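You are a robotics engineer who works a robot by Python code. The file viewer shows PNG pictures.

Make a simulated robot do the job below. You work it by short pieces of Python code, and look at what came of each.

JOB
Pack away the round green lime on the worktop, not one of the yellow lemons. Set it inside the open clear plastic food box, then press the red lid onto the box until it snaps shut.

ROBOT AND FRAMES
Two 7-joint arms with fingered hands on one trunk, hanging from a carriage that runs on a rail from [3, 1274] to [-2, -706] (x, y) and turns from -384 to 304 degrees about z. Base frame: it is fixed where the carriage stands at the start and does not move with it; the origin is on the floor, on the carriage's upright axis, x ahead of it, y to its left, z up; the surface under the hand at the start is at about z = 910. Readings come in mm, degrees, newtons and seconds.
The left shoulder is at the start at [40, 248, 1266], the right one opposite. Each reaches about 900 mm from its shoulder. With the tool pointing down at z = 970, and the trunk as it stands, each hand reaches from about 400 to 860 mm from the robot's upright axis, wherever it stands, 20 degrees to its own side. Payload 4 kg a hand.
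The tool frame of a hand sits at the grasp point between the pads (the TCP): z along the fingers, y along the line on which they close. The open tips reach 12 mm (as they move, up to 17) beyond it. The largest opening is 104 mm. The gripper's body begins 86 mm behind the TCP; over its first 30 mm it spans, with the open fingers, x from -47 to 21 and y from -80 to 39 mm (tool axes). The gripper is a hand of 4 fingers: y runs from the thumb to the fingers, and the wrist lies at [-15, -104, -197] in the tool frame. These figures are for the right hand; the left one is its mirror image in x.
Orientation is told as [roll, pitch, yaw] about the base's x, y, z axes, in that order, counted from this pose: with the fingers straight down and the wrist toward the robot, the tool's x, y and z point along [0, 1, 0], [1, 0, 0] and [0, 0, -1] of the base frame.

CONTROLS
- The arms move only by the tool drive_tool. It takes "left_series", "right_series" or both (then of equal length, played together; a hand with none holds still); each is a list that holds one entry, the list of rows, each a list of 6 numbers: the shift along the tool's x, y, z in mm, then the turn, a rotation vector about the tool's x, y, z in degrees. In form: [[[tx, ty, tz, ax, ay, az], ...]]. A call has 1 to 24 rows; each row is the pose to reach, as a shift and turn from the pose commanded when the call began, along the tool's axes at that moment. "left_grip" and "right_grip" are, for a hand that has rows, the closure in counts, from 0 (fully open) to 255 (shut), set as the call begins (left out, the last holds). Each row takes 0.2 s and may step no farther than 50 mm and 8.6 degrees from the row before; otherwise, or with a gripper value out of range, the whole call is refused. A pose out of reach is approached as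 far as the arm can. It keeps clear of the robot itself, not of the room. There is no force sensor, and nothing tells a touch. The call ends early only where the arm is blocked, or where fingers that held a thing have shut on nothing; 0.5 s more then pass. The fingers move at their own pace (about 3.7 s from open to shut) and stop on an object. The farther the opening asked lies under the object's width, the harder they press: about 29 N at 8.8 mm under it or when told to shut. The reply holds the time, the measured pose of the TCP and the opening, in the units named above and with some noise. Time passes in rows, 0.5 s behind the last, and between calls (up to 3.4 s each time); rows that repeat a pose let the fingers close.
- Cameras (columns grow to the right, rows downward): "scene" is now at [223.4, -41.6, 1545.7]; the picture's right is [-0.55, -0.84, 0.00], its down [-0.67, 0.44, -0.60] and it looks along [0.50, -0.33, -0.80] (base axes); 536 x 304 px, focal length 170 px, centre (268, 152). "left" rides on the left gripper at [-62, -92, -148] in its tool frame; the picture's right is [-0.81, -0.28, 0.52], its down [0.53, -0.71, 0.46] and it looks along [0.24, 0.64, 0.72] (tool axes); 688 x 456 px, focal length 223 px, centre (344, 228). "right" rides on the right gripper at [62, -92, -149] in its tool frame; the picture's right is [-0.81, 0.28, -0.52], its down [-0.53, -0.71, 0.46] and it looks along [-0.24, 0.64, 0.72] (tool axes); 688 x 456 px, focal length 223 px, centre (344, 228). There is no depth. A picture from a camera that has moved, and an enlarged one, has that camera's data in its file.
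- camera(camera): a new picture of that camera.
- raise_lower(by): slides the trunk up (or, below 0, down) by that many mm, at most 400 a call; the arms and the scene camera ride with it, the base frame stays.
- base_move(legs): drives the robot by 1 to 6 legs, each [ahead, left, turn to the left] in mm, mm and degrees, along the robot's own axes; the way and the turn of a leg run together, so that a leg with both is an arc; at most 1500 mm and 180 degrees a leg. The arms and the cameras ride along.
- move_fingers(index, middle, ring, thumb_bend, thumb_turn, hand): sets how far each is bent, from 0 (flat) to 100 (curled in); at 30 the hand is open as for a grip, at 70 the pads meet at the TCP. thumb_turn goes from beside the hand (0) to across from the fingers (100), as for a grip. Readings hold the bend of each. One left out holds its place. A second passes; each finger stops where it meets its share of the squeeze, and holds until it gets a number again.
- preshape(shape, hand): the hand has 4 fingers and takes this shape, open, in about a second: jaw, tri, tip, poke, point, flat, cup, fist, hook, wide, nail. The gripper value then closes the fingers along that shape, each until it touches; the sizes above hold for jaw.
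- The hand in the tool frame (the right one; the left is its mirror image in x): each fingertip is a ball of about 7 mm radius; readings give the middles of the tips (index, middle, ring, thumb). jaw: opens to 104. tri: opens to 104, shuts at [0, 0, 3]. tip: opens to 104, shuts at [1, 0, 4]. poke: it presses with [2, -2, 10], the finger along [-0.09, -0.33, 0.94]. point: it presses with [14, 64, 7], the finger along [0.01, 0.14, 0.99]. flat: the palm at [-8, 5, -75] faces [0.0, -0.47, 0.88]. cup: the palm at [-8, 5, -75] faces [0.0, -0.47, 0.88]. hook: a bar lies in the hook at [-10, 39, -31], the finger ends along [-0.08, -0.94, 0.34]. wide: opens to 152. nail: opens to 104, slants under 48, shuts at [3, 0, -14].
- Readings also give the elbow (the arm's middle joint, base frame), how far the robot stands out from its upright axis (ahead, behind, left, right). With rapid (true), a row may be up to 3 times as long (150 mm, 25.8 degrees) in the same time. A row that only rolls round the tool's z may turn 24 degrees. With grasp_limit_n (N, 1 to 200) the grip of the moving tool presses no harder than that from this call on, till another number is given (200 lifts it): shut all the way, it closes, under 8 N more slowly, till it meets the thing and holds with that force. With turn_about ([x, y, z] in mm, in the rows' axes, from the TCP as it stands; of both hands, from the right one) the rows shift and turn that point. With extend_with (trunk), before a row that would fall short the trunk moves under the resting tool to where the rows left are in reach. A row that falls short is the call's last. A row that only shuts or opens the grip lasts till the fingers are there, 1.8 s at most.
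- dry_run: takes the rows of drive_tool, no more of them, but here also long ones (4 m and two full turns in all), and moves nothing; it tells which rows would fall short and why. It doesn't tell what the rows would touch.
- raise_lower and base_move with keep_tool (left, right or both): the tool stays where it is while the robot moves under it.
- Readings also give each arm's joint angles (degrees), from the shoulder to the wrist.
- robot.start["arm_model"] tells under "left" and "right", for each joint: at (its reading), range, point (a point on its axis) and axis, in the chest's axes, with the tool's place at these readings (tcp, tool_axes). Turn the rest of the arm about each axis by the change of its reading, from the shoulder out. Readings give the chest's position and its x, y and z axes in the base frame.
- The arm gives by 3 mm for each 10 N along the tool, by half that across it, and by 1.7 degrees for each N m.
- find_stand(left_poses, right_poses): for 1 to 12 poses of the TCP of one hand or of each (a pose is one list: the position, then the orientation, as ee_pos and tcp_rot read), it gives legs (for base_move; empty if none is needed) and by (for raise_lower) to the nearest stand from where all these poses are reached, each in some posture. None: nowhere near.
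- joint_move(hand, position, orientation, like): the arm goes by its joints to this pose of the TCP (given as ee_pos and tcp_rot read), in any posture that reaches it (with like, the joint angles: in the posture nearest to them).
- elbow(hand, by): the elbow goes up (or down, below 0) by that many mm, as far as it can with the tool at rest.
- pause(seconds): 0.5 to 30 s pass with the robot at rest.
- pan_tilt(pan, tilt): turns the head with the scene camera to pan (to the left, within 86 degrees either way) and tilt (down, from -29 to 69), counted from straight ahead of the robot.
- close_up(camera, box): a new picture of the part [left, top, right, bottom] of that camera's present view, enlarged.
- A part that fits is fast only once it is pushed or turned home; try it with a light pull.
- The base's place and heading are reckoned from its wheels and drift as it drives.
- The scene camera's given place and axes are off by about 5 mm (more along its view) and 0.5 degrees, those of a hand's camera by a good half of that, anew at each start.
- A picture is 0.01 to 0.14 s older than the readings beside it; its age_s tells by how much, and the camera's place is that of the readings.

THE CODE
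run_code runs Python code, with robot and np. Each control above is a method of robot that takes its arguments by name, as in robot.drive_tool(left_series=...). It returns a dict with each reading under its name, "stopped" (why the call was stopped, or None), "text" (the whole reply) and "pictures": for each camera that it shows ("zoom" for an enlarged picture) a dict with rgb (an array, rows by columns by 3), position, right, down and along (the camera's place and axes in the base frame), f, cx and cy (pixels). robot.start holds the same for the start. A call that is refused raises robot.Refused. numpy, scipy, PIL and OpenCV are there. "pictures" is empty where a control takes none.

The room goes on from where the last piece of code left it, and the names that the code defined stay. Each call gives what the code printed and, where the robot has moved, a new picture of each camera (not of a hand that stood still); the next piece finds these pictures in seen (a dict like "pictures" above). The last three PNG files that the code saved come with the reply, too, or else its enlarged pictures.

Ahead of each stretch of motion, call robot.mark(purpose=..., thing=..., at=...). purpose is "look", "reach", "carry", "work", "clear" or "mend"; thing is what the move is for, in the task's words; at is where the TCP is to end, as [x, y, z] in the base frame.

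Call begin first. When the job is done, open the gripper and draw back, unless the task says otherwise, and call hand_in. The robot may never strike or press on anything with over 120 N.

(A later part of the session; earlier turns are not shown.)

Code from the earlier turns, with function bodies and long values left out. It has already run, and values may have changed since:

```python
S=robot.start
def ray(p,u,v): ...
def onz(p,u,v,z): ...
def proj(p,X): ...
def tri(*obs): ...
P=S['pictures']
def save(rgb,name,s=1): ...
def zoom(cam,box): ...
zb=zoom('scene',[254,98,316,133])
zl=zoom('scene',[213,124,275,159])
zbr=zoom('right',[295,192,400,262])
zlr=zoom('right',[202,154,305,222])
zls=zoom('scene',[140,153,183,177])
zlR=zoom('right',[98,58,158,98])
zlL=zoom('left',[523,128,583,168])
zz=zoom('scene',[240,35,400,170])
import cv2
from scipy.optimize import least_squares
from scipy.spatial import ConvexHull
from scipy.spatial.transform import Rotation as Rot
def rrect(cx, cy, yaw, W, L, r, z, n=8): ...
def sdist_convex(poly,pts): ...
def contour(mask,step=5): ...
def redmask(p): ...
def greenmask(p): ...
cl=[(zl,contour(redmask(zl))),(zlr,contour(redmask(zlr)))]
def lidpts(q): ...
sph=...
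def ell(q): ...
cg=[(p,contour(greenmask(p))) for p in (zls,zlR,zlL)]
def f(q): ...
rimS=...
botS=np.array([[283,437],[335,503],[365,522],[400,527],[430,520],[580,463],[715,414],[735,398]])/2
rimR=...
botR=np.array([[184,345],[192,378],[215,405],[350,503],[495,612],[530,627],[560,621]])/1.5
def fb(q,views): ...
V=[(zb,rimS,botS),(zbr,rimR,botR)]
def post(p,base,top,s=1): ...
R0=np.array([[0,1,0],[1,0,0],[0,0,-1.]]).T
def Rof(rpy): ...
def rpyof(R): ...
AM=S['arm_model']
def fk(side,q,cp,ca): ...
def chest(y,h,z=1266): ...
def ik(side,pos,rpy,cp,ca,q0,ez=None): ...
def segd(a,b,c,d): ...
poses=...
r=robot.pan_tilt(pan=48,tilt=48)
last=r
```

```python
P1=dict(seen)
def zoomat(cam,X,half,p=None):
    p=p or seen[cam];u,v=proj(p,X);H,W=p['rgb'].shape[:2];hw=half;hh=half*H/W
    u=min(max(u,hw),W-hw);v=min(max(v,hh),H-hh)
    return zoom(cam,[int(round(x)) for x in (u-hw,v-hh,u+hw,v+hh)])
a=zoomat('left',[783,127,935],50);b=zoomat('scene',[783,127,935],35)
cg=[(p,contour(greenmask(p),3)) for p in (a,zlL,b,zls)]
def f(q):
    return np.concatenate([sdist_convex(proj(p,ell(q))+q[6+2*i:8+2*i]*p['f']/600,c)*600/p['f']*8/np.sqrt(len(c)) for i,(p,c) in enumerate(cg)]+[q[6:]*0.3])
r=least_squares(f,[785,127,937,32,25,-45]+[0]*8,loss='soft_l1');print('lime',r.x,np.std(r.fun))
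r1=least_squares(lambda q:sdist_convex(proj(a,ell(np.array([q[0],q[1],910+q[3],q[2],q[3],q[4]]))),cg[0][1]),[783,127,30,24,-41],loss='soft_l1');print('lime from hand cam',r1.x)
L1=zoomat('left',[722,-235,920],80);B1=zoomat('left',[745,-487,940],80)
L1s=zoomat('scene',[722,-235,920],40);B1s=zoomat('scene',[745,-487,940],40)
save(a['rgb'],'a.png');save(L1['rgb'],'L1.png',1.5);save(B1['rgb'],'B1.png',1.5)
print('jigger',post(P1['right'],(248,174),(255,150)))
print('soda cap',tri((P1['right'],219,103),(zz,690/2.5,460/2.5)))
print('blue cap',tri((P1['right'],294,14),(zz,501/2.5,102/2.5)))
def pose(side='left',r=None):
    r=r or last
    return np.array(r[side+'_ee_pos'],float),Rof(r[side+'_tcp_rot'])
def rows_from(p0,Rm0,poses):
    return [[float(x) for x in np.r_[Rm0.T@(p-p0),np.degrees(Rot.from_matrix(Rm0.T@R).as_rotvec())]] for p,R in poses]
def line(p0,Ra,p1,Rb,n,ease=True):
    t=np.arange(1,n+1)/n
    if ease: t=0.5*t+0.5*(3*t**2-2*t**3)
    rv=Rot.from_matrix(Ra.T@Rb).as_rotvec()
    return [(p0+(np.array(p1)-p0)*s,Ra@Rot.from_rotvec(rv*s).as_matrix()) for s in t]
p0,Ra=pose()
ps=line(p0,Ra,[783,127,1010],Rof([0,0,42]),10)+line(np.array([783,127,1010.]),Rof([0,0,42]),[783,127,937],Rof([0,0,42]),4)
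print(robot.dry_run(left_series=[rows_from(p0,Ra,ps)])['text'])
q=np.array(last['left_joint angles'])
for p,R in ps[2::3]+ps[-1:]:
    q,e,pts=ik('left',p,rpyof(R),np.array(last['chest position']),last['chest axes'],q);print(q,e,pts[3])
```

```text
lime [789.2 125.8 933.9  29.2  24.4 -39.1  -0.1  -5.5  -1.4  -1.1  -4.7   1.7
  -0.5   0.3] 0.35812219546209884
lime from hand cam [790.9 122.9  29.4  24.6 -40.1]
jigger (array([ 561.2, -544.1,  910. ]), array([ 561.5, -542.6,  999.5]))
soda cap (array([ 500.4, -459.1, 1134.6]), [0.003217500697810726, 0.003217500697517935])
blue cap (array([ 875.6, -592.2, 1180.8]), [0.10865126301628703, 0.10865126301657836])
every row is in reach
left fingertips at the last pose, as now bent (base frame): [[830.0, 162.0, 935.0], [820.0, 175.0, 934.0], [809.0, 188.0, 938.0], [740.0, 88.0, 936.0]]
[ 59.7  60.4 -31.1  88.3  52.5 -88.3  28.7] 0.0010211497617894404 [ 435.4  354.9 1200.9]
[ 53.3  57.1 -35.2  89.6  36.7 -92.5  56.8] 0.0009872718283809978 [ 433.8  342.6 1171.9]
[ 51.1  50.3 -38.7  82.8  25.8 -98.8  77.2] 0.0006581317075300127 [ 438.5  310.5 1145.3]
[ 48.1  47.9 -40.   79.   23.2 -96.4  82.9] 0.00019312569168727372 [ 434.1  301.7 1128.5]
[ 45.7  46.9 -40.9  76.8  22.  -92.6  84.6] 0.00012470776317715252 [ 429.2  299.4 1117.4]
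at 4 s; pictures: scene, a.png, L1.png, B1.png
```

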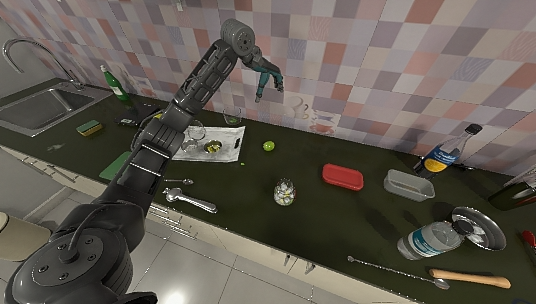

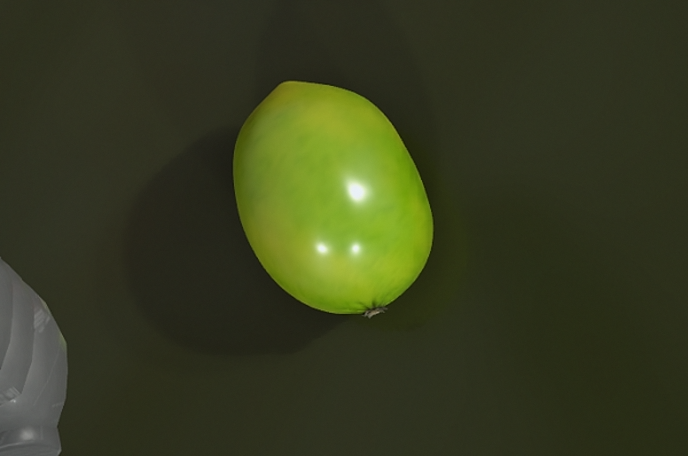

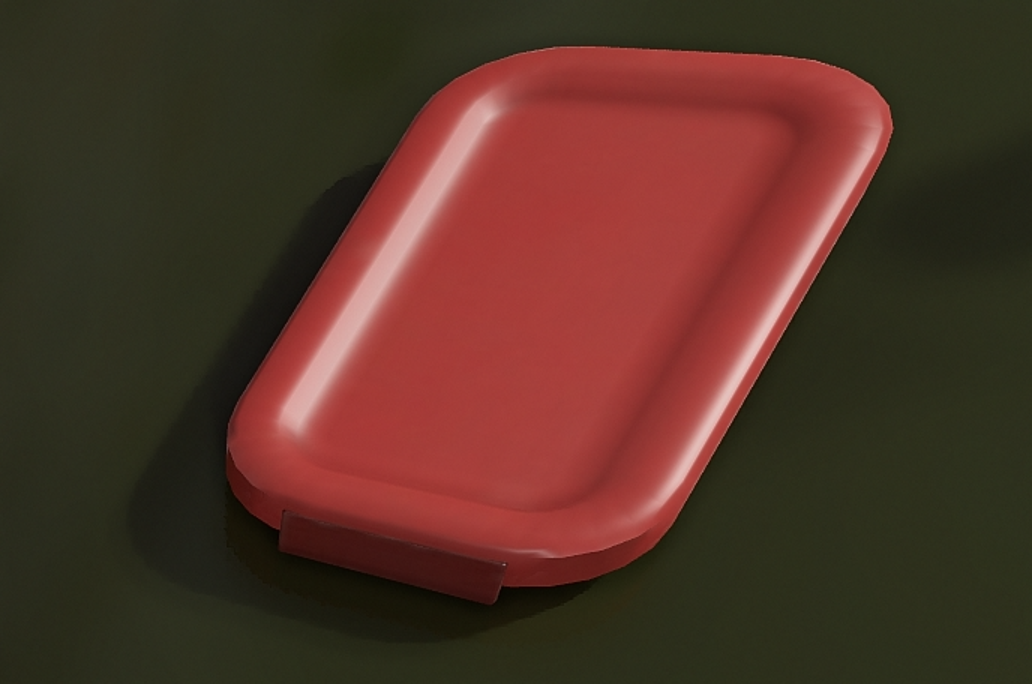

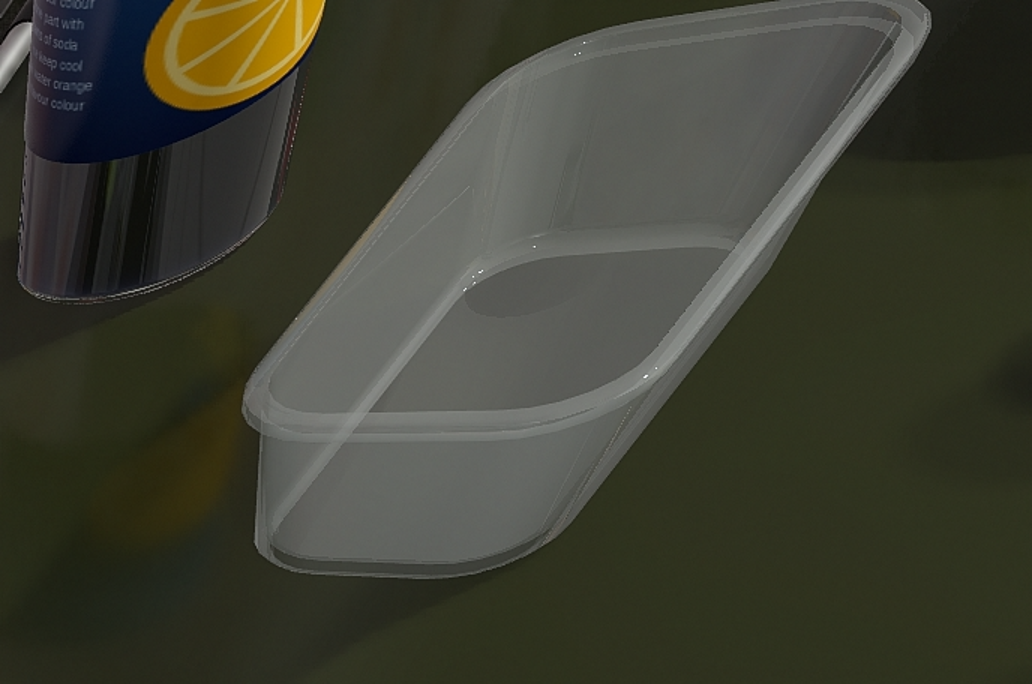

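```python
def brief(r):
    print('stopped:',r['stopped'],'| t',r['clock'],'| pos',r['left_ee_pos'],'rot',r['left_tcp_rot'],'w',r['left_grip_width'],r['left_shape'])
    print('  bend',r['left_bend'],'tips',r['left_fingertips'])
    print('  q',r['left_joint angles'],'elbow',r['left_elbow'],'chest',r['chest position'],'base',r['robot x, y, heading'])
cmd=pose()
def go(ps,grip=None,**kw):
    global cmd,last
    a=dict(left_series=[rows_from(cmd[0],cmd[1],ps)],**kw)
    if grip is not None: a['left_grip']=int(grip)
    r=robot.drive_tool(**a);last=r;brief(r)
    cmd=(np.array(ps[-1][0],float),ps[-1][1]) if not r['stopped'] else pose()
    return r
robot.mark(purpose="reach",thing="green lime",at=[790,124,936])
last=robot.preshape(shape='tri',hand='left');brief(last)
Rg=Rof([0,0,47])
r=go(line(*cmd,[790,124,990],Rg,14),grip=55)
print(r['text'])
```

```text
stopped: None | t 4.5 | pos [770.9, 121.8, 1229.2] rot [0.1, 0.0, -29.6] w 102.2 tri
  bend [31.0, 30.0, 93.0, 30.0, 97.0] tips [[-8.6, 58.3, 2.9], [9.2, 59.5, 3.7], [24.6, -6.2, -51.2], [0.1, -59.6, 2.3]]
  q [67.9, 58.4, -29.5, 80.8, 62.8, -90.8, 6.8] elbow [448.6, 339.0, 1219.7] chest [0.4, 0.7, 1265.9] base [-0.7, -3.1, -29.7]
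stopped: None | t 7.8 | pos [789.8, 124.8, 990.2] rot [0.0, 0.2, 46.6] w 80.7 tri
  bend [39.0, 39.0, 95.0, 39.0, 98.0] tips [[-8.7, 47.7, 4.8], [9.3, 47.8, 4.2], [25.8, -7.1, -55.2], [0.9, -49.2, 3.6]]
  q [52.1, 45.7, -40.6, 75.2, 22.3, -99.8, 84.5] elbow [445.1, 286.2, 1134.4] chest [0.4, 0.8, 1266.0] base [-0.7, -3.1, -29.7]
clock: 7.8
left_ee_pos: [789.8, 124.8, 990.2]
left_tcp_rot: [0.0, 0.2, 46.6]
left_grip_width: 80.7
left_shape: tri
left_bend: [39.0, 39.0, 95.0, 39.0, 98.0]
left_fingertips: [[-8.7, 47.7, 4.8], [9.3, 47.8, 4.2], [25.8, -7.1, -55.2], [0.9, -49.2, 3.6]]
left_joint angles: [52.1, 45.7, -40.6, 75.2, 22.3, -99.8, 84.5]
left_elbow: [445.1, 286.2, 1134.4]
right_ee_pos: [180.7, -559.9, 1258.7]
right_tcp_rot: [0.0, -0.1, -29.4]
right_grip_width: 103.9
right_shape: jaw
right_bend: [30.0, 30.0, 30.0, 30.0, 97.0]
right_fingertips: [[5.9, 57.9, 2.5], [-11.0, 58.7, 4.2], [-27.4, 58.6, 0.3], [0.9, -59.4, 1.8]]
right_joint angles: [37.8, 87.2, -3.1, 121.8, 86.4, -89.5, 31.9]
right_elbow: [-216.6, -536.7, 1273.0]
left joints allow a turn about the tool's z of: [150.0, -60.0]
trunk travel left (down, up): [-388.0, 375.0]
robot x, y, heading: [-0.7, -3.1, -29.7]
stands out: [679.0, 94.0, 574.0, 642.0]
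chest position: [0.4, 0.8, 1266.0]
chest axes: [[0.8696, -0.4938, 0.0], [0.4938, 0.8696, 0.0001], [0.0, -0.0001, 1.0]]
head pan, tilt: [48.1, 48.0]
at 8 s; pictures: scene, left
```

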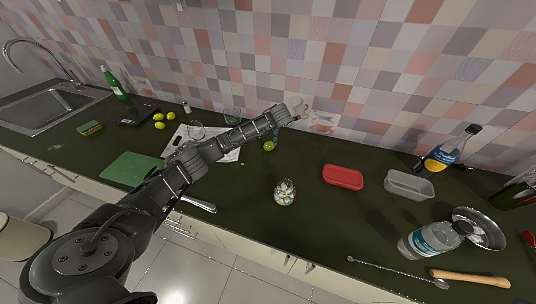

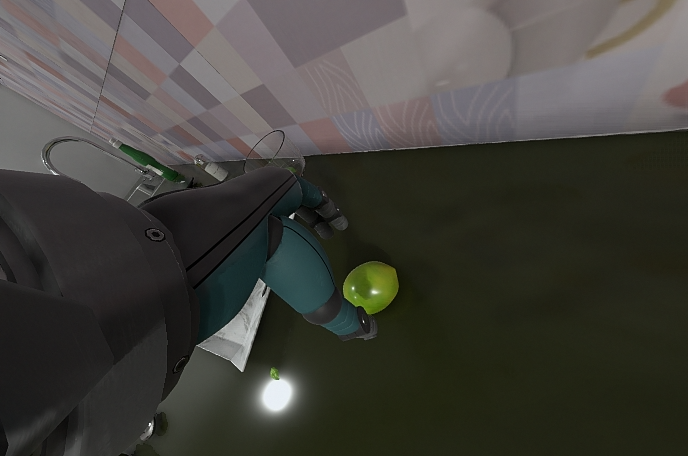

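```python
a2=zoomat('left',[789,125,935],57);save(a2['rgb'],'a2.png')
c2=contour(greenmask(a2),3)
c2=c2[c2[:,1]<c2[:,1].max()-70]
cg2=[(a2,c2),cg[0],cg[1]]
def f(q):
    return np.concatenate([sdist_convex(proj(p,ell(q))+q[6+2*i:8+2*i]*p['f']/D,c)*D/p['f']*8/np.sqrt(len(c)) for i,((p,c),D) in enumerate(zip(cg2,(230,460,600)))]+[q[6:]*np.repeat([0.5,0.3,0.2],2)])
r=least_squares(f,[785,127,937,32,25,-45]+[0]*6,loss='soft_l1');print('lime',r.x,np.std(r.fun))
r1=least_squares(lambda q:sdist_convex(proj(a2,ell(np.array([q[0],q[1],910+q[3],q[2],q[3],q[4]]))),c2),[783,127,30,24,-41],loss='soft_l1');print('lime from hand cam',r1.x)
```

```text
lime [790.4 128.2 932.2  29.4  24.6 -39.7  -1.4  -0.4   2.   -6.    4.   -4. ] 0.35001618150123714
lime from hand cam [790.6 129.4  29.7  23.7 -48.4]
at 8 s; pictures: a2.png
```

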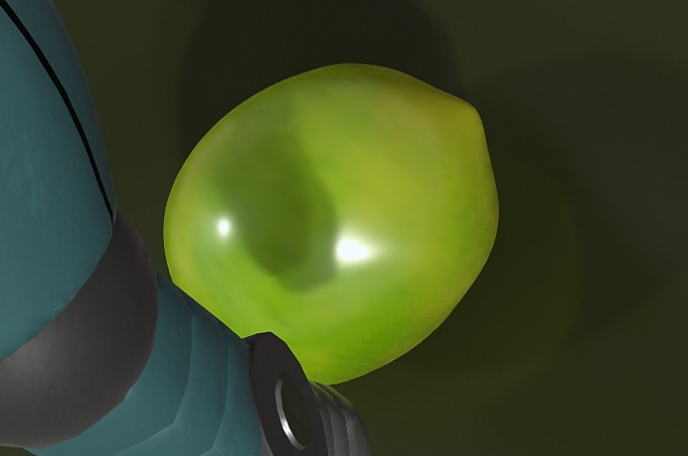

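```python
robot.mark(purpose="reach",thing="green lime",at=[790.5,127,937])
r=go(line(*cmd,[790.5,127,937],Rg,4))
r=go([cmd],grip=255,grasp_limit_n=12)
a3=zoomat('left',[789,125,935],80,r['pictures']['left'])
```

```text
stopped: None | t 9.2 | pos [791.1, 127.5, 937.6] rot [0.1, 0.2, 47.1] w 80.7 tri
  bend [39.0, 39.0, 95.0, 39.0, 98.0] tips [[-8.7, 47.7, 4.8], [9.3, 47.8, 4.2], [25.8, -7.1, -55.2], [0.9, -49.2, 3.6]]
  q [47.9, 44.4, -40.9, 72.2, 20.7, -94.5, 86.9] elbow [437.0, 281.5, 1119.5] chest [0.5, 0.7, 1266.0] base [-0.7, -3.1, -29.7]
stopped: None | t 12.2 | pos [790.2, 128.7, 937.4] rot [0.1, 0.2, 47.2] w 35.2 tri
  bend [63.0, 63.0, 98.0, 50.0, 100.0] tips [[-8.7, 15.6, 3.7], [8.5, 16.3, 4.1], [26.0, -6.0, -60.2], [-0.5, -40.0, 3.0]]
  q [47.9, 44.4, -40.9, 72.2, 20.7, -94.5, 86.9] elbow [437.0, 281.5, 1119.5] chest [0.6, 0.7, 1266.0] base [-0.7, -3.1, -29.7]
Traceback (most recent call last):
  File "code10", line 5, in <module>
    a3=zoomat('left',[789,125,935],80,r['pictures']['left'])
                                      ~~~~~~~~~~~~~^^^^^^^^
KeyError: 'left'
at 12 s; pictures: scene, left
```

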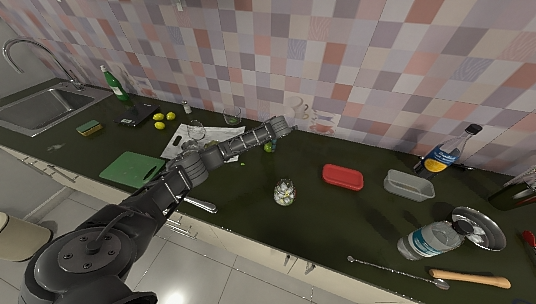

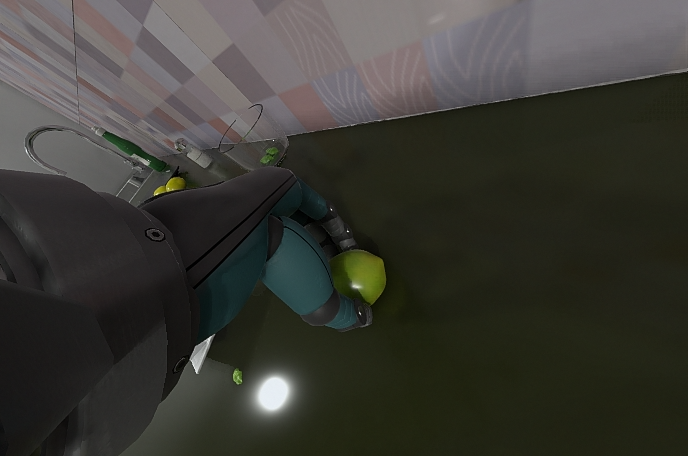

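```python
a3=zoomat('left',[782,119,935],75);save(a3['rgb'],'a3.png',1.5)
b3=zoomat('scene',[782,119,945],35);save(b3['rgb'],'b3.png',1.5)
c3=contour(greenmask(a3),3)
print(c3[::12])
```

```text
[[364.5  68.5]
 [328.5  78.5]
 [292.5  89.5]
 [265.5 112.5]
 [256.5 141.5]
 [251.5 174.5]
 [259.5 210.5]
 [269.5 246.5]
 [300.5 272.5]
 [335.5 288.5]
 [367.5 278.5]
 [395.5 299.5]
 [424.5 322.5]
 [413.5 323.5]
 [446.5 310.5]
 [476.5 274.5]
 [496.5 238.5]
 [501.5 202.5]
 [496.5 166.5]
 [489.5 130.5]
 [464.5 101.5]
 [428.5  83.5]
 [392.5  71.5]]
at 12 s; pictures: a3.png, b3.png
```

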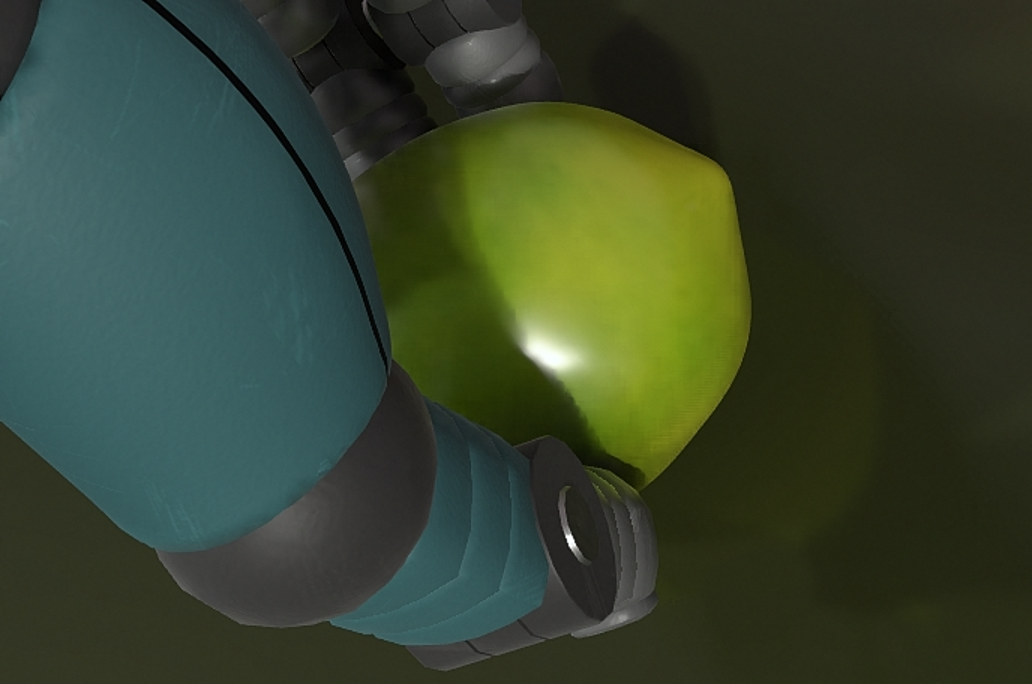

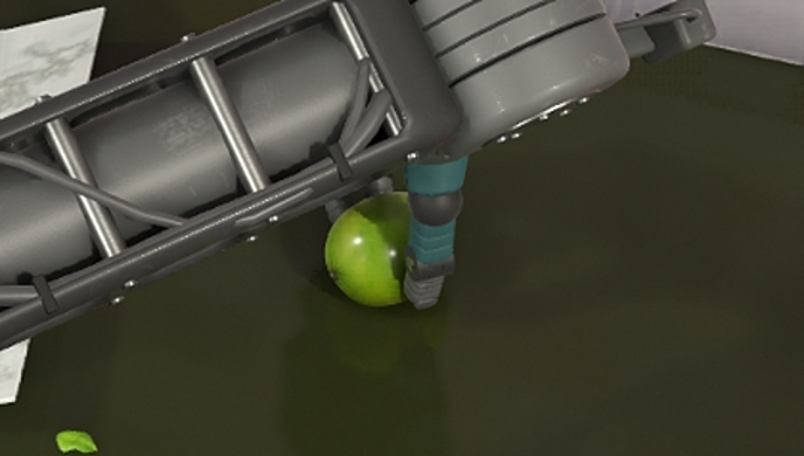

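```python
robot.mark(purpose="carry",thing="green lime",at=[745,-492,941])
p0,Ra=cmd;Rb=Rof([0,0,-40]);N=13
ps=line(p0,Ra,[762,40,1065],Rb,N)
ps2=[]
for i,(p,R) in enumerate(ps):
    t=(i+1)/N
    s=t*t*(3-2*t)
    h=1-(1-t)**2 if i>0 else 0.06
    ps2.append((np.array([p0[0]+(762-p0[0])*s,p0[1]+(40-p0[1])*s,p0[2]+(1065-p0[2])*h]),R))
r=go(ps2)
if r['left_grip_width']>25 and not r['stopped']:
    h=np.radians(r['robot x, y, heading'][2]);d=np.array([-0.8,-327])
    last=robot.base_move(legs=[[float(d@[np.cos(h),np.sin(h)]),float(d@[-np.sin(h),np.cos(h)]),0],[0,0,-10]]);brief(last);cmd=pose()
```

```text
stopped: None | t 15.3 | pos [763.6, 41.0, 1065.8] rot [0.0, -0.1, -40.1] w 30.3 tri
  bend [64.0, 64.0, 100.0, 52.0, 100.0] tips [[-8.9, 13.7, 4.9], [8.9, 13.3, 5.2], [25.2, -3.5, -64.5], [0.6, -39.9, 2.3]]
  q [52.2, 56.2, -36.0, 84.8, 64.1, -71.0, 5.0] elbow [430.3, 337.7, 1165.4] chest [0.4, 0.7, 1266.2] base [-0.7, -3.1, -29.7]
stopped: None | t 18.6 | pos [756.6, -421.9, 1065.4] rot [-0.1, -0.1, -49.3] w 30.2 tri
  bend [64.0, 64.0, 100.0, 52.0, 100.0] tips [[-8.9, 13.7, 4.9], [9.2, 14.0, 3.6], [25.2, -3.5, -64.5], [0.6, -39.9, 2.3]]
  q [52.1, 56.2, -36.0, 85.0, 63.9, -71.0, 5.3] elbow [482.9, -74.0, 1168.3] chest [-1.0, -333.3, 1266.1] base [-2.2, -333.5, -39.2]
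at 19 s; pictures: scene, right, left
```

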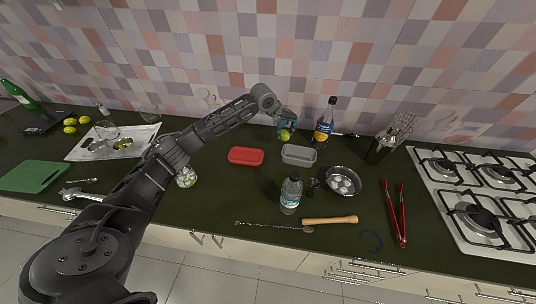

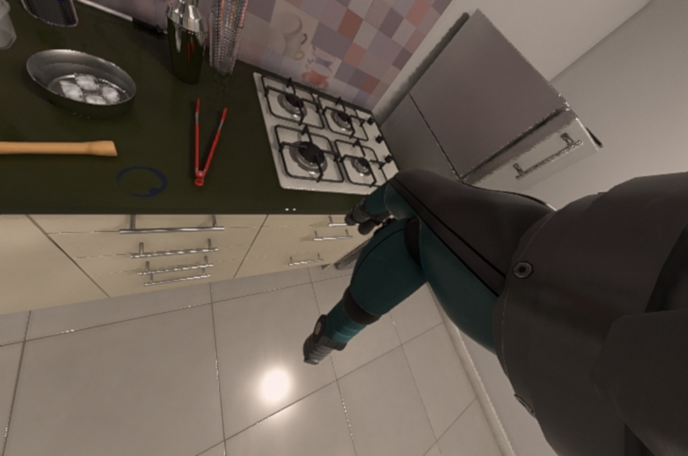

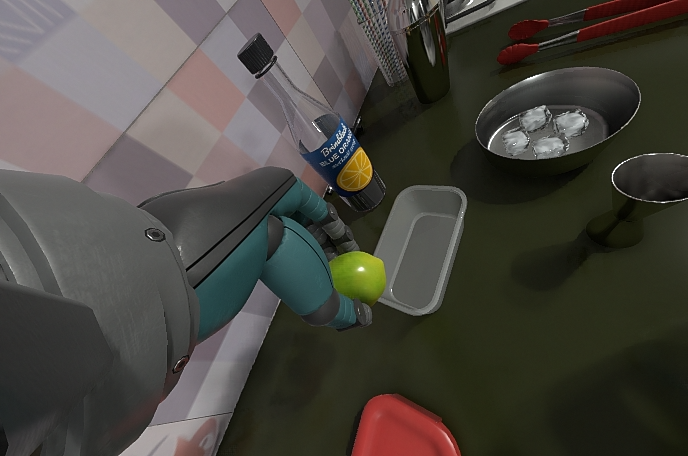

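```python
P2=dict(seen);r2=last
B2=zoomat('left',[745,-487,950],115);save(B2['rgb'],'B2.png',2)
B2s=zoomat('scene',[745,-487,940],30);save(B2s['rgb'],'B2s.png',2)
L2s=zoomat('scene',[722,-235,920],30);save(L2s['rgb'],'L2s.png',2)
H2s=zoomat('scene',[750,-415,1075],35)
```

```text
at 19 s; pictures: B2.png, B2s.png, L2s.png
```

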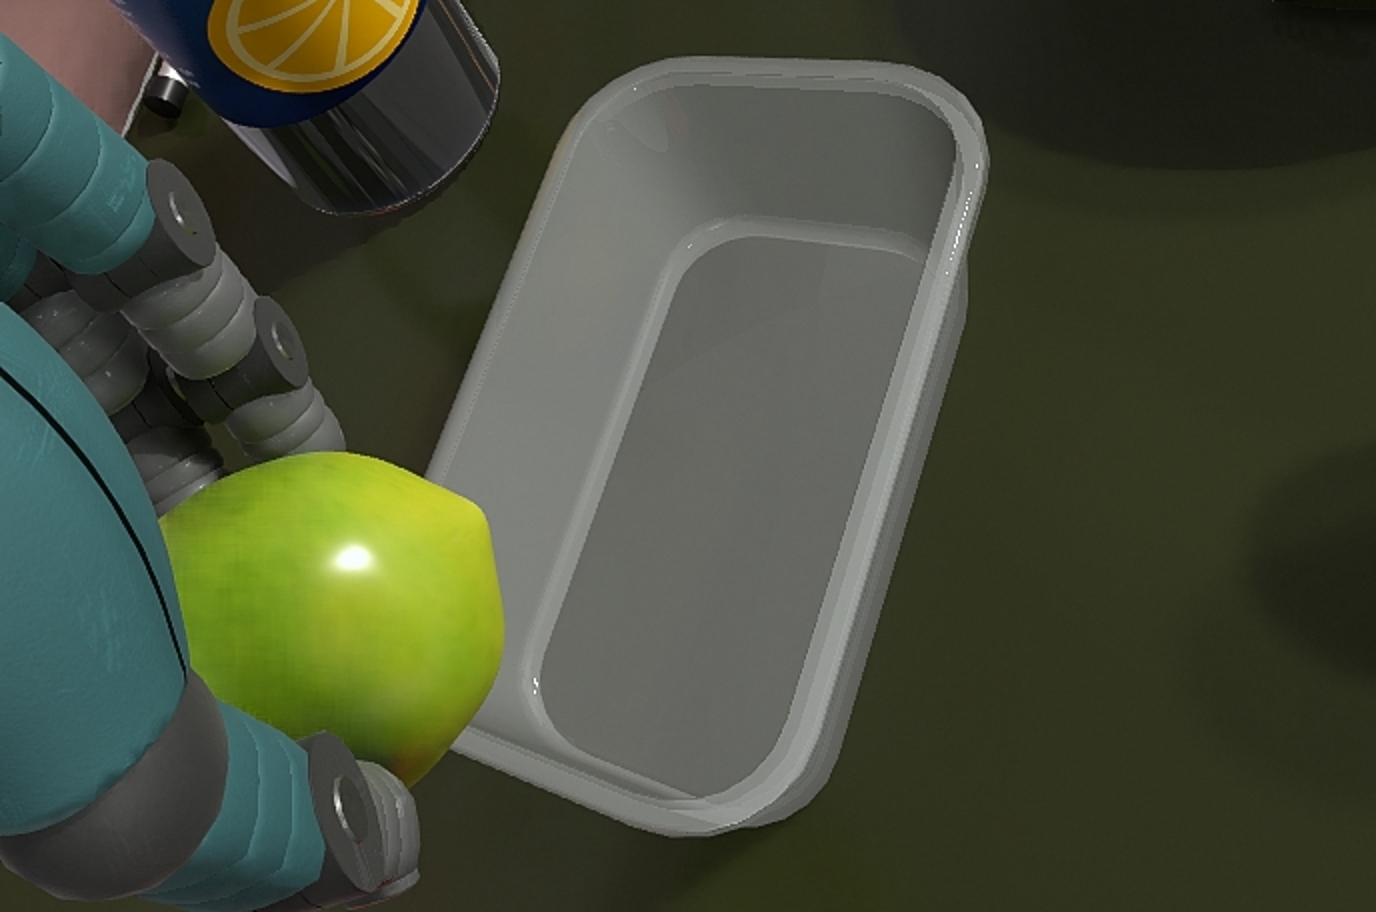

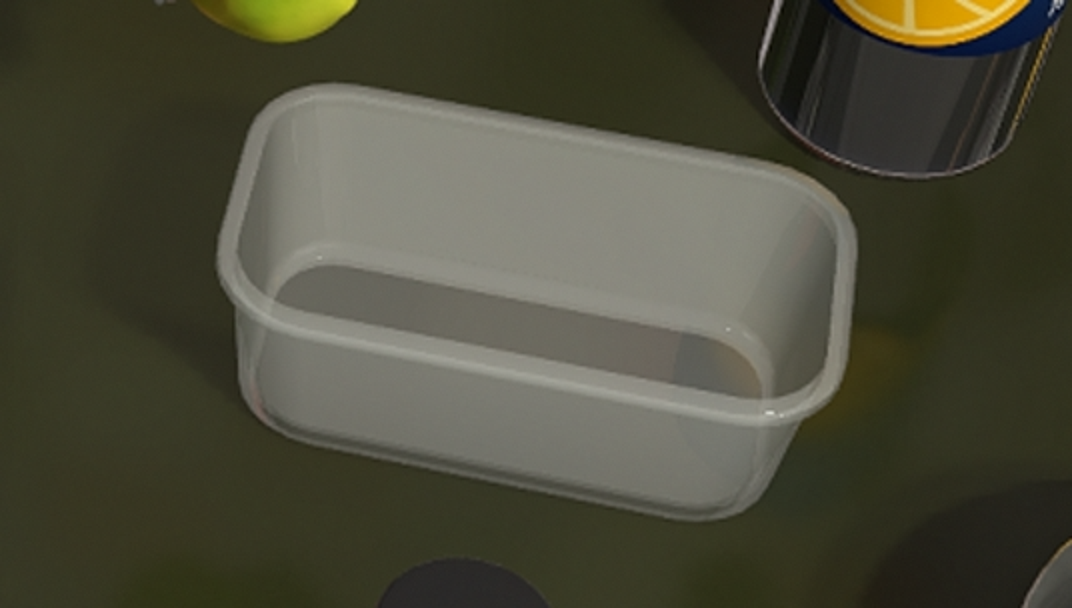

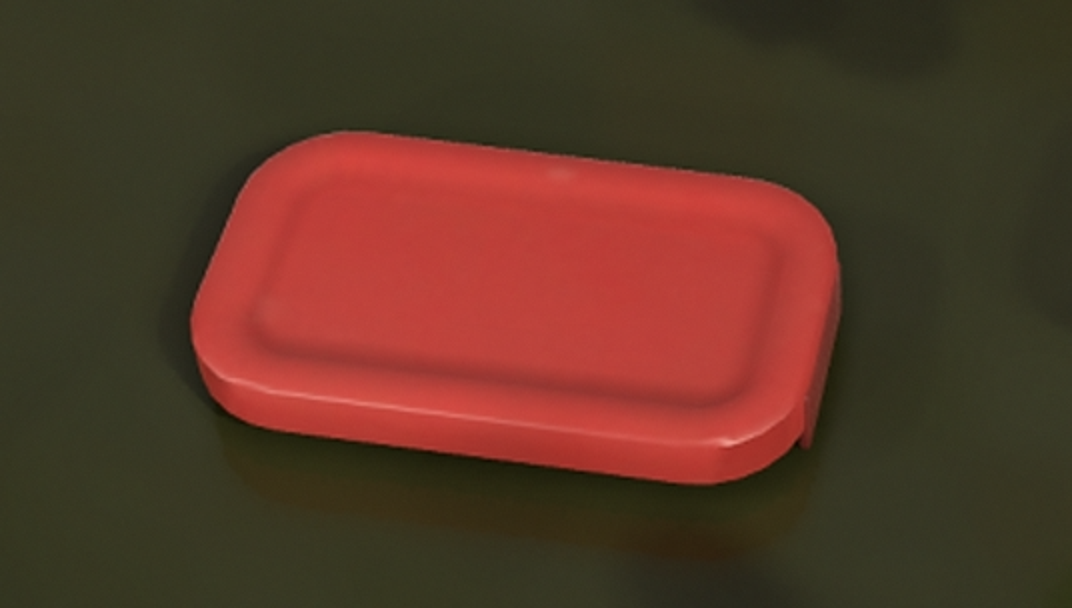

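```python
rim2=np.array([[428,470],[490,323],[560,146],[578,112],[603,84],[640,65],[685,57],[790,58],[895,62],[935,74],[968,101],[984,135],[989,168],[980,212],[735,829],[705,836],[675,837],[640,829],[540,788],[452,749]])/2
bot2=np.array([[968,290],[965,335],[900,555],[832,775],[812,805],[775,823]])/2
rim2s=np.array([[217,255],[228,208],[252,125],[270,102],[300,86],[335,82],[400,92],[560,122],[760,158],[810,174],[845,205],[857,240],[853,310],[846,375],[832,404],[800,421],[765,424],[600,394],[450,366],[305,338],[262,324],[228,294]])/2
bot2s=np.array([[243,400],[265,424],[300,441],[490,481],[665,517],[705,521],[742,511]])/2
def rimpts(q,th=3):
    cx,cy,yaw,W,L,r,zt=q[:7]
    return np.r_[rrect(cx,cy,yaw,W,L,r,zt),rrect(cx,cy,yaw,W,L,r,zt-th)]
def fb(q,views):
    cx,cy,yaw,W,L,r,zt,Wb,Lb,rb,z0=q
    out=[]
    for p,rim,bot in views:
        out+= [sdist_convex(proj(p,rimpts(q)),rim)]
        if bot is not None: out+=[sdist_convex(proj(p,rrect(cx,cy,yaw,Wb,Lb,rb,z0)),bot)]
    out.append([((W-Wb)-(L-Lb))*0.3])
    return np.concatenate(out)
V2=[(B2,rim2,bot2),(B2s,rim2s,bot2s)]
r=least_squares(lambda q:fb(q,V2),[745,-487,-5,93,163,27,963,74,144,20,910]);print('box',r.x,np.std(r.fun))
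for v in V2+V:
    r=least_squares(lambda q:fb([*q,911],[v]),[745,-487,-5,93,163,27,963,74,144,20]);print('box1',r.x,np.std(r.fun))
# lime in hand (tool frame)
cl_=np.array([[165,515],[220,478],[290,455],[340,451],[390,463],[440,484],[492,540],[503,610],[495,665],[460,735],[415,785]])/2
p0,Ra=pose()
def ellt(q): return ell(np.array([q[0],q[1],q[2],29.5,24.2,0]))@Ra.T+p0
r=least_squares(lambda q:sdist_convex(proj(B2,ellt(q)),cl_),[0,-12,3]);print('lime in tool',r.x,np.std(r.fun))
cH=contour(greenmask(H2s),3)
cen=cH.mean(0);X=tri((H2s,*((cH.min(0)+cH.max(0))/2)),(B2,*proj(B2,Ra@r.x+p0)));print(X,Ra.T@(X[0]-p0))
im=cv2.resize(H2s['rgb'],None,fx=2,fy=2,interpolation=cv2.INTER_CUBIC)
for t in last['left_fingertips']:
    u,v=proj(H2s,Ra@np.array(t)+p0)*2;cv2.circle(im,(int(u),int(v)),4,(255,0,0),-1)
save(im,'H2s.png')
im=cv2.resize(B2['rgb'],None,fx=1.5,fy=1.5,interpolation=cv2.INTER_CUBIC)
for t in last['left_fingertips']:
    u,v=proj(B2,Ra@np.array(t)+p0)*1.5;cv2.circle(im,(int(u),int(v)),4,(255,0,0),-1)
save(im,'B2o.png')
```

```text
box [ 742.3 -489.4   -5.5   89.1  158.    24.6  972.2   64.   157.9   31.4
  907.9] 6.913295773219148
box1 [ 746.1 -494.2   -6.1   90.   163.2   25.5  967.7   73.5  145.5   22.2] 0.6382957981494464
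box1 [ 746.  -483.9   -5.8   89.5  161.1   24.   964.5   77.1  148.9   26.6] 0.5160513288502734
box1 [ 745.6 -484.5   -6.    88.7  159.6   24.6  965.8   72.2  144.6   22.2] 0.3447675556655818
box1 [ 741.2 -487.5   -5.3   90.9  162.7   26.3  965.5   73.9  143.8   20.4] 0.516391915878944
lime in tool [ 2.7 -6.9  7.8] 1.0478617616441743
(array([ 751.7, -412.4, 1059. ]), [2.5253157809584876, 2.5253157809583624]) [  2.5 -10.4   6.3]
at 19 s; pictures: H2s.png, B2o.png
```

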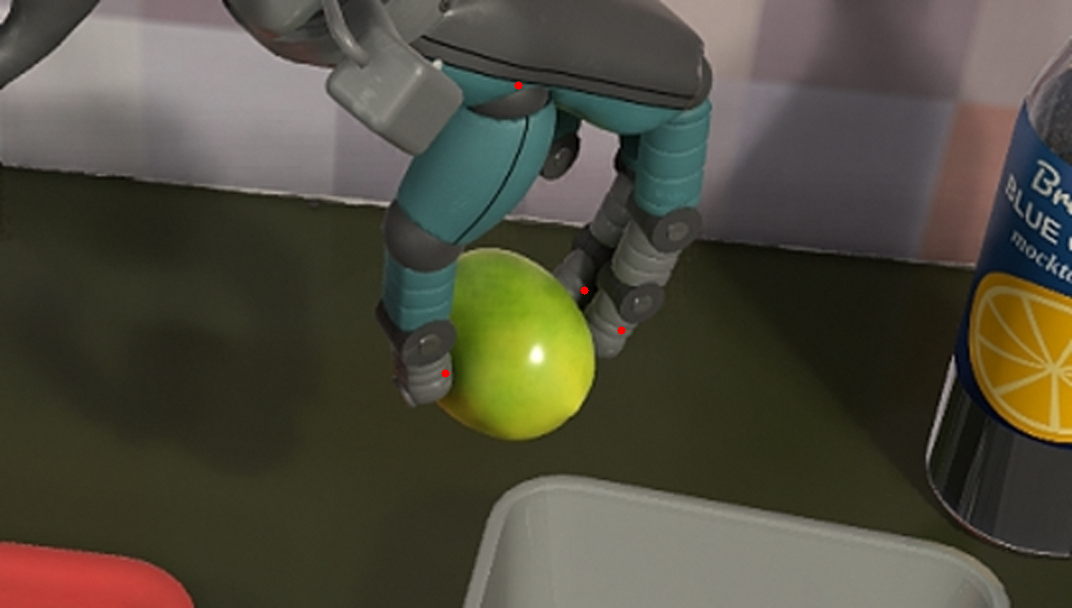

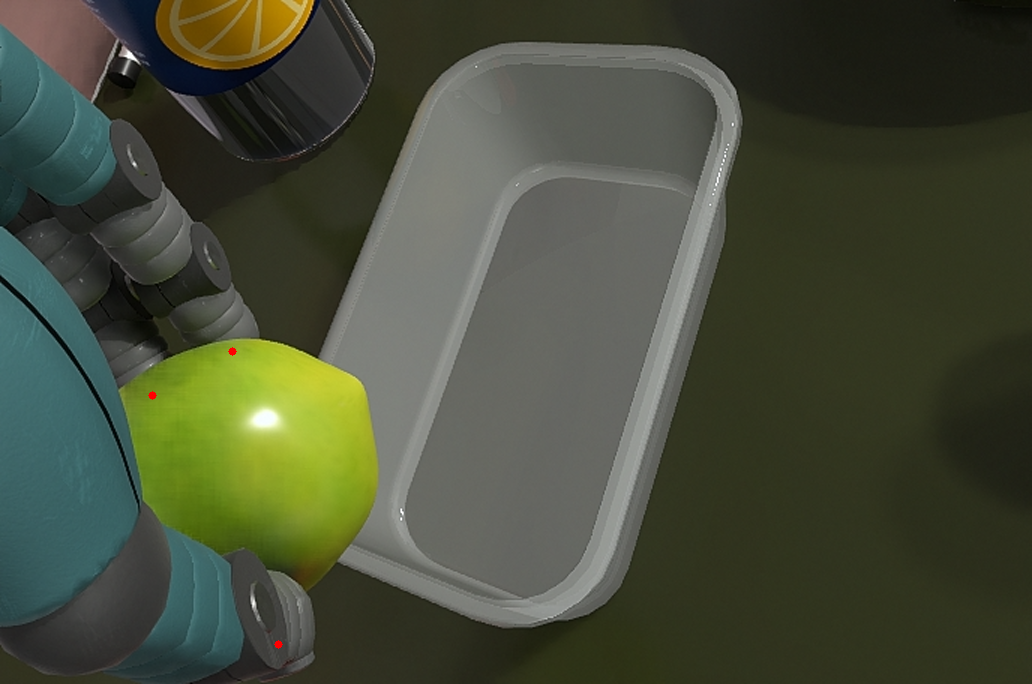

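```python
robot.mark(purpose="carry",thing="green lime",at=[742,-496,942])
Rbx=Rof([0,0,-90])
ps=line(*cmd,[742,-496,1008],Rbx,7)
d=robot.dry_run(left_series=[rows_from(*cmd,ps+[(np.array([742,-496,942.]),Rbx)])]);print(d['text'])
if 'every row is in reach' in d['text']:
    r=go(ps)
```

```text
every row is in reach
left fingertips at the last pose, as now bent (base frame): [[734.0, -509.0, 937.0], [752.0, -509.0, 938.0], [768.0, -491.0, 1007.0], [744.0, -455.0, 939.0]]
stopped: None | t 20.5 | pos [742.8, -495.7, 1010.4] rot [-0.2, -0.1, -90.2] w 30.2 tri
  bend [64.0, 64.0, 100.0, 52.0, 100.0] tips [[-8.9, 13.7, 4.9], [9.2, 14.0, 3.6], [25.2, -3.5, -64.5], [0.6, -39.9, 2.3]]
  q [59.1, 39.9, -38.2, 59.6, 80.4, -75.9, -46.5] elbow [490.9, -164.6, 1151.1] chest [-1.1, -333.1, 1266.1] base [-2.2, -333.5, -39.2]
at 20 s; pictures: scene, left
```

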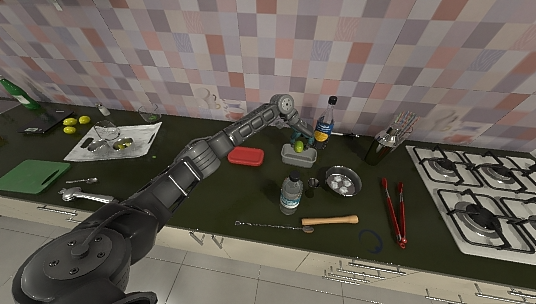

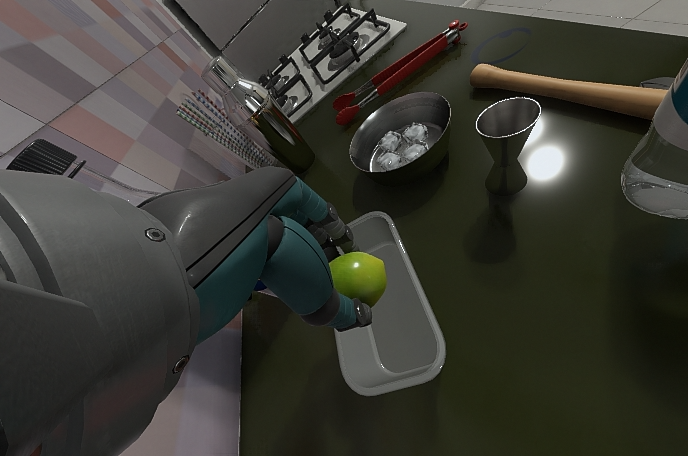

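```python
from scipy.ndimage import map_coordinates, gaussian_filter
P3=dict(seen);r3=last
B3=zoom('left',[235,200,545,405])
def densify(poly,step):
    h=poly[ConvexHull(poly).vertices];out=[];nr=[]
    seg=np.roll(h,-1,0)-h;ln=np.linalg.norm(seg,axis=1);cum=np.r_[0,np.cumsum(ln)]
    for s in np.arange(0,cum[-1],step):
        i=np.searchsorted(cum,s,side='right')-1;t=seg[i]/ln[i];out.append(h[i]+t*(s-cum[i]));nr.append([t[1],-t[0]])
    return np.array(out),np.array(nr)
def outer_edge(p,pts3,rng=25,step=6):
    # first step from dark worktop to grey plastic, coming from outside
    a=gaussian_filter(p['rgb'][...,2].astype(float),0.7)
    c,n=densify(proj(p,pts3),step);out=[];t=np.arange(rng,-rng,-0.25)
    for ci,ni in zip(c,n):
        xy=ci+t[:,None]*ni
        if xy.min()<1 or xy[:,0].max()>a.shape[1]-1 or xy[:,1].max()>a.shape[0]-1: continue
        v=map_coordinates(a,[xy[:,1]-.5,xy[:,0]-.5],order=1)
        if v[:6].max()>45: continue
        k=np.argmax(v>58)
        if k>0: out.append(xy[k])
    return np.array(out)
def overlay(p,name,polys=(),pts=(),s=1.5):
    im=cv2.resize(p['rgb'],None,fx=s,fy=s,interpolation=cv2.INTER_CUBIC)
    cols=[(0,255,255),(255,255,0),(255,0,255),(0,255,0)]
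    for i,X in enumerate(polys): cv2.polylines(im,[np.round((proj(p,X)*s-.5)*16).astype(np.int32)],True,cols[i%4],1,cv2.LINE_AA,4)
    for u,v in pts: cv2.circle(im,(int(u*s),int(v*s)),2,(255,80,80),-1)
    save(im,name)
qb=np.array([746,-494,-6,90,163.2,25.5,967.7])
e3=outer_edge(B3,rimpts(qb),14)
r=least_squares(lambda q:sdist_convex(proj(B3,rimpts([*q[:3],90,163.2,25.5,q[3]])),e3),[746,-494,-6,967],loss='cauchy',f_scale=0.7);print(r.x,np.median(abs(r.fun)))
overlay(B3,'B3.png',[rrect(*r.x[:3],90,163.2,25.5,r.x[3])],e3)
H3s=zoomat('scene',[745,-490,985],40);save(H3s['rgb'],'H3s.png',2)
```

```text
[ 742.7 -493.4   -6.1  969.5] 0.26811665524053296
at 20 s; pictures: B3.png, H3s.png
```

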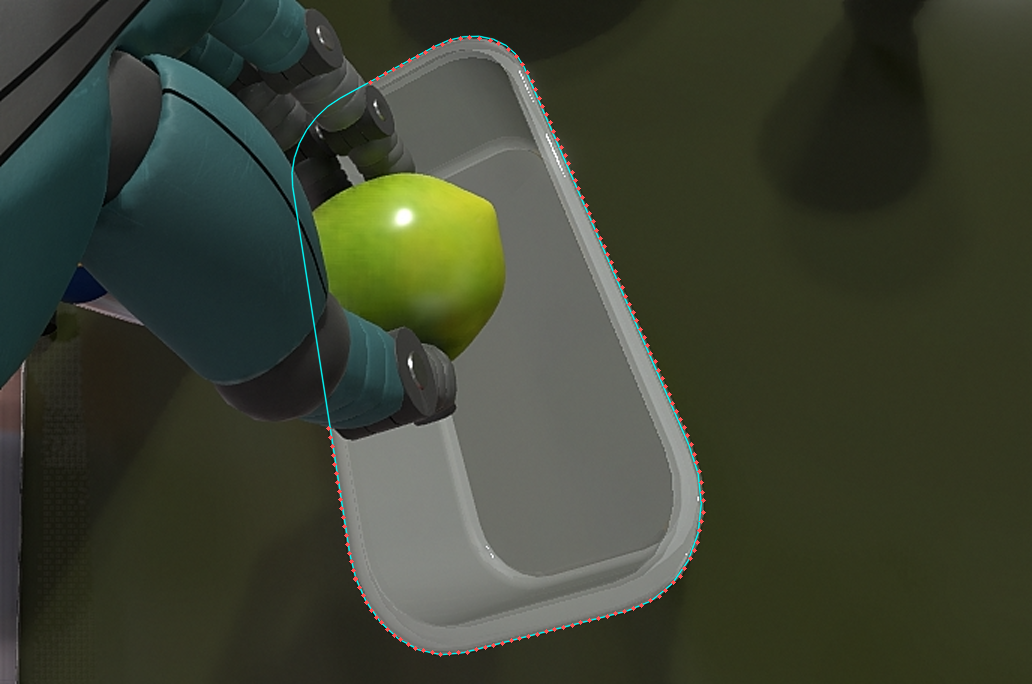

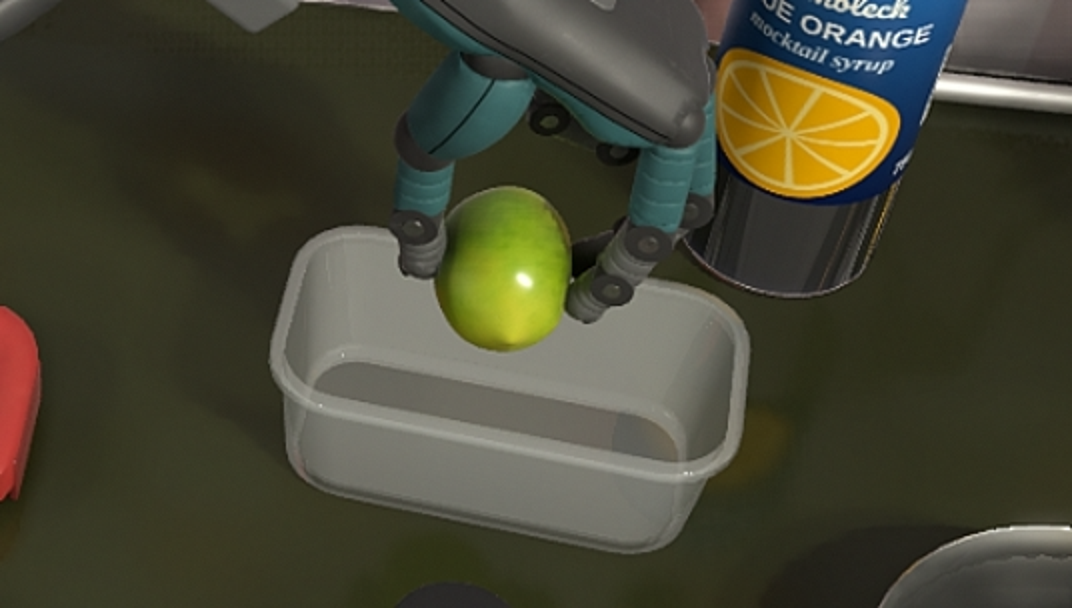

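```python
robot.mark(purpose="carry",thing="green lime",at=[740.5,-496,940.5])
r=go(line(*cmd,[740.3,-496,940],Rbx,6))
if not r['stopped']:
    robot.mark(purpose="clear",thing="green lime",at=[740.5,-492,1010])
    r=go([cmd]*2,grip=68)
H4s=zoomat('scene',[745,-490,965],40);save(H4s['rgb'],'H4s.png',2)
B4=zoom('left',[200,140,600,405]);save(B4['rgb'],'B4.png',1.5);r4=last
```

```text
stopped: None | t 22.0 | pos [743.7, -495.3, 942.1] rot [-0.1, -0.2, -90.0] w 30.3 tri
  bend [64.0, 65.0, 100.0, 52.0, 100.0] tips [[-8.6, 12.7, 4.9], [9.2, 14.0, 3.6], [25.2, -3.5, -64.5], [0.6, -39.9, 2.3]]
  q [54.0, 37.6, -37.9, 55.6, 79.8, -70.2, -51.5] elbow [485.4, -168.9, 1130.2] chest [-0.8, -333.1, 1266.2] base [-2.2, -333.5, -39.2]
stopped: None | t 23.2 | pos [741.8, -495.5, 940.0] rot [-0.1, -0.2, -90.1] w 76.5 tri
  bend [41.0, 41.0, 95.0, 40.0, 99.0] tips [[-9.1, 44.8, 3.7], [8.9, 45.3, 3.5], [25.2, -7.2, -54.7], [0.0, -46.1, 2.1]]
  q [53.9, 37.6, -37.9, 55.5, 79.8, -70.1, -51.6] elbow [485.4, -168.9, 1130.2] chest [-1.1, -333.1, 1266.1] base [-2.2, -333.5, -39.2]
at 23 s; pictures: scene, left, H4s.png, B4.png
```

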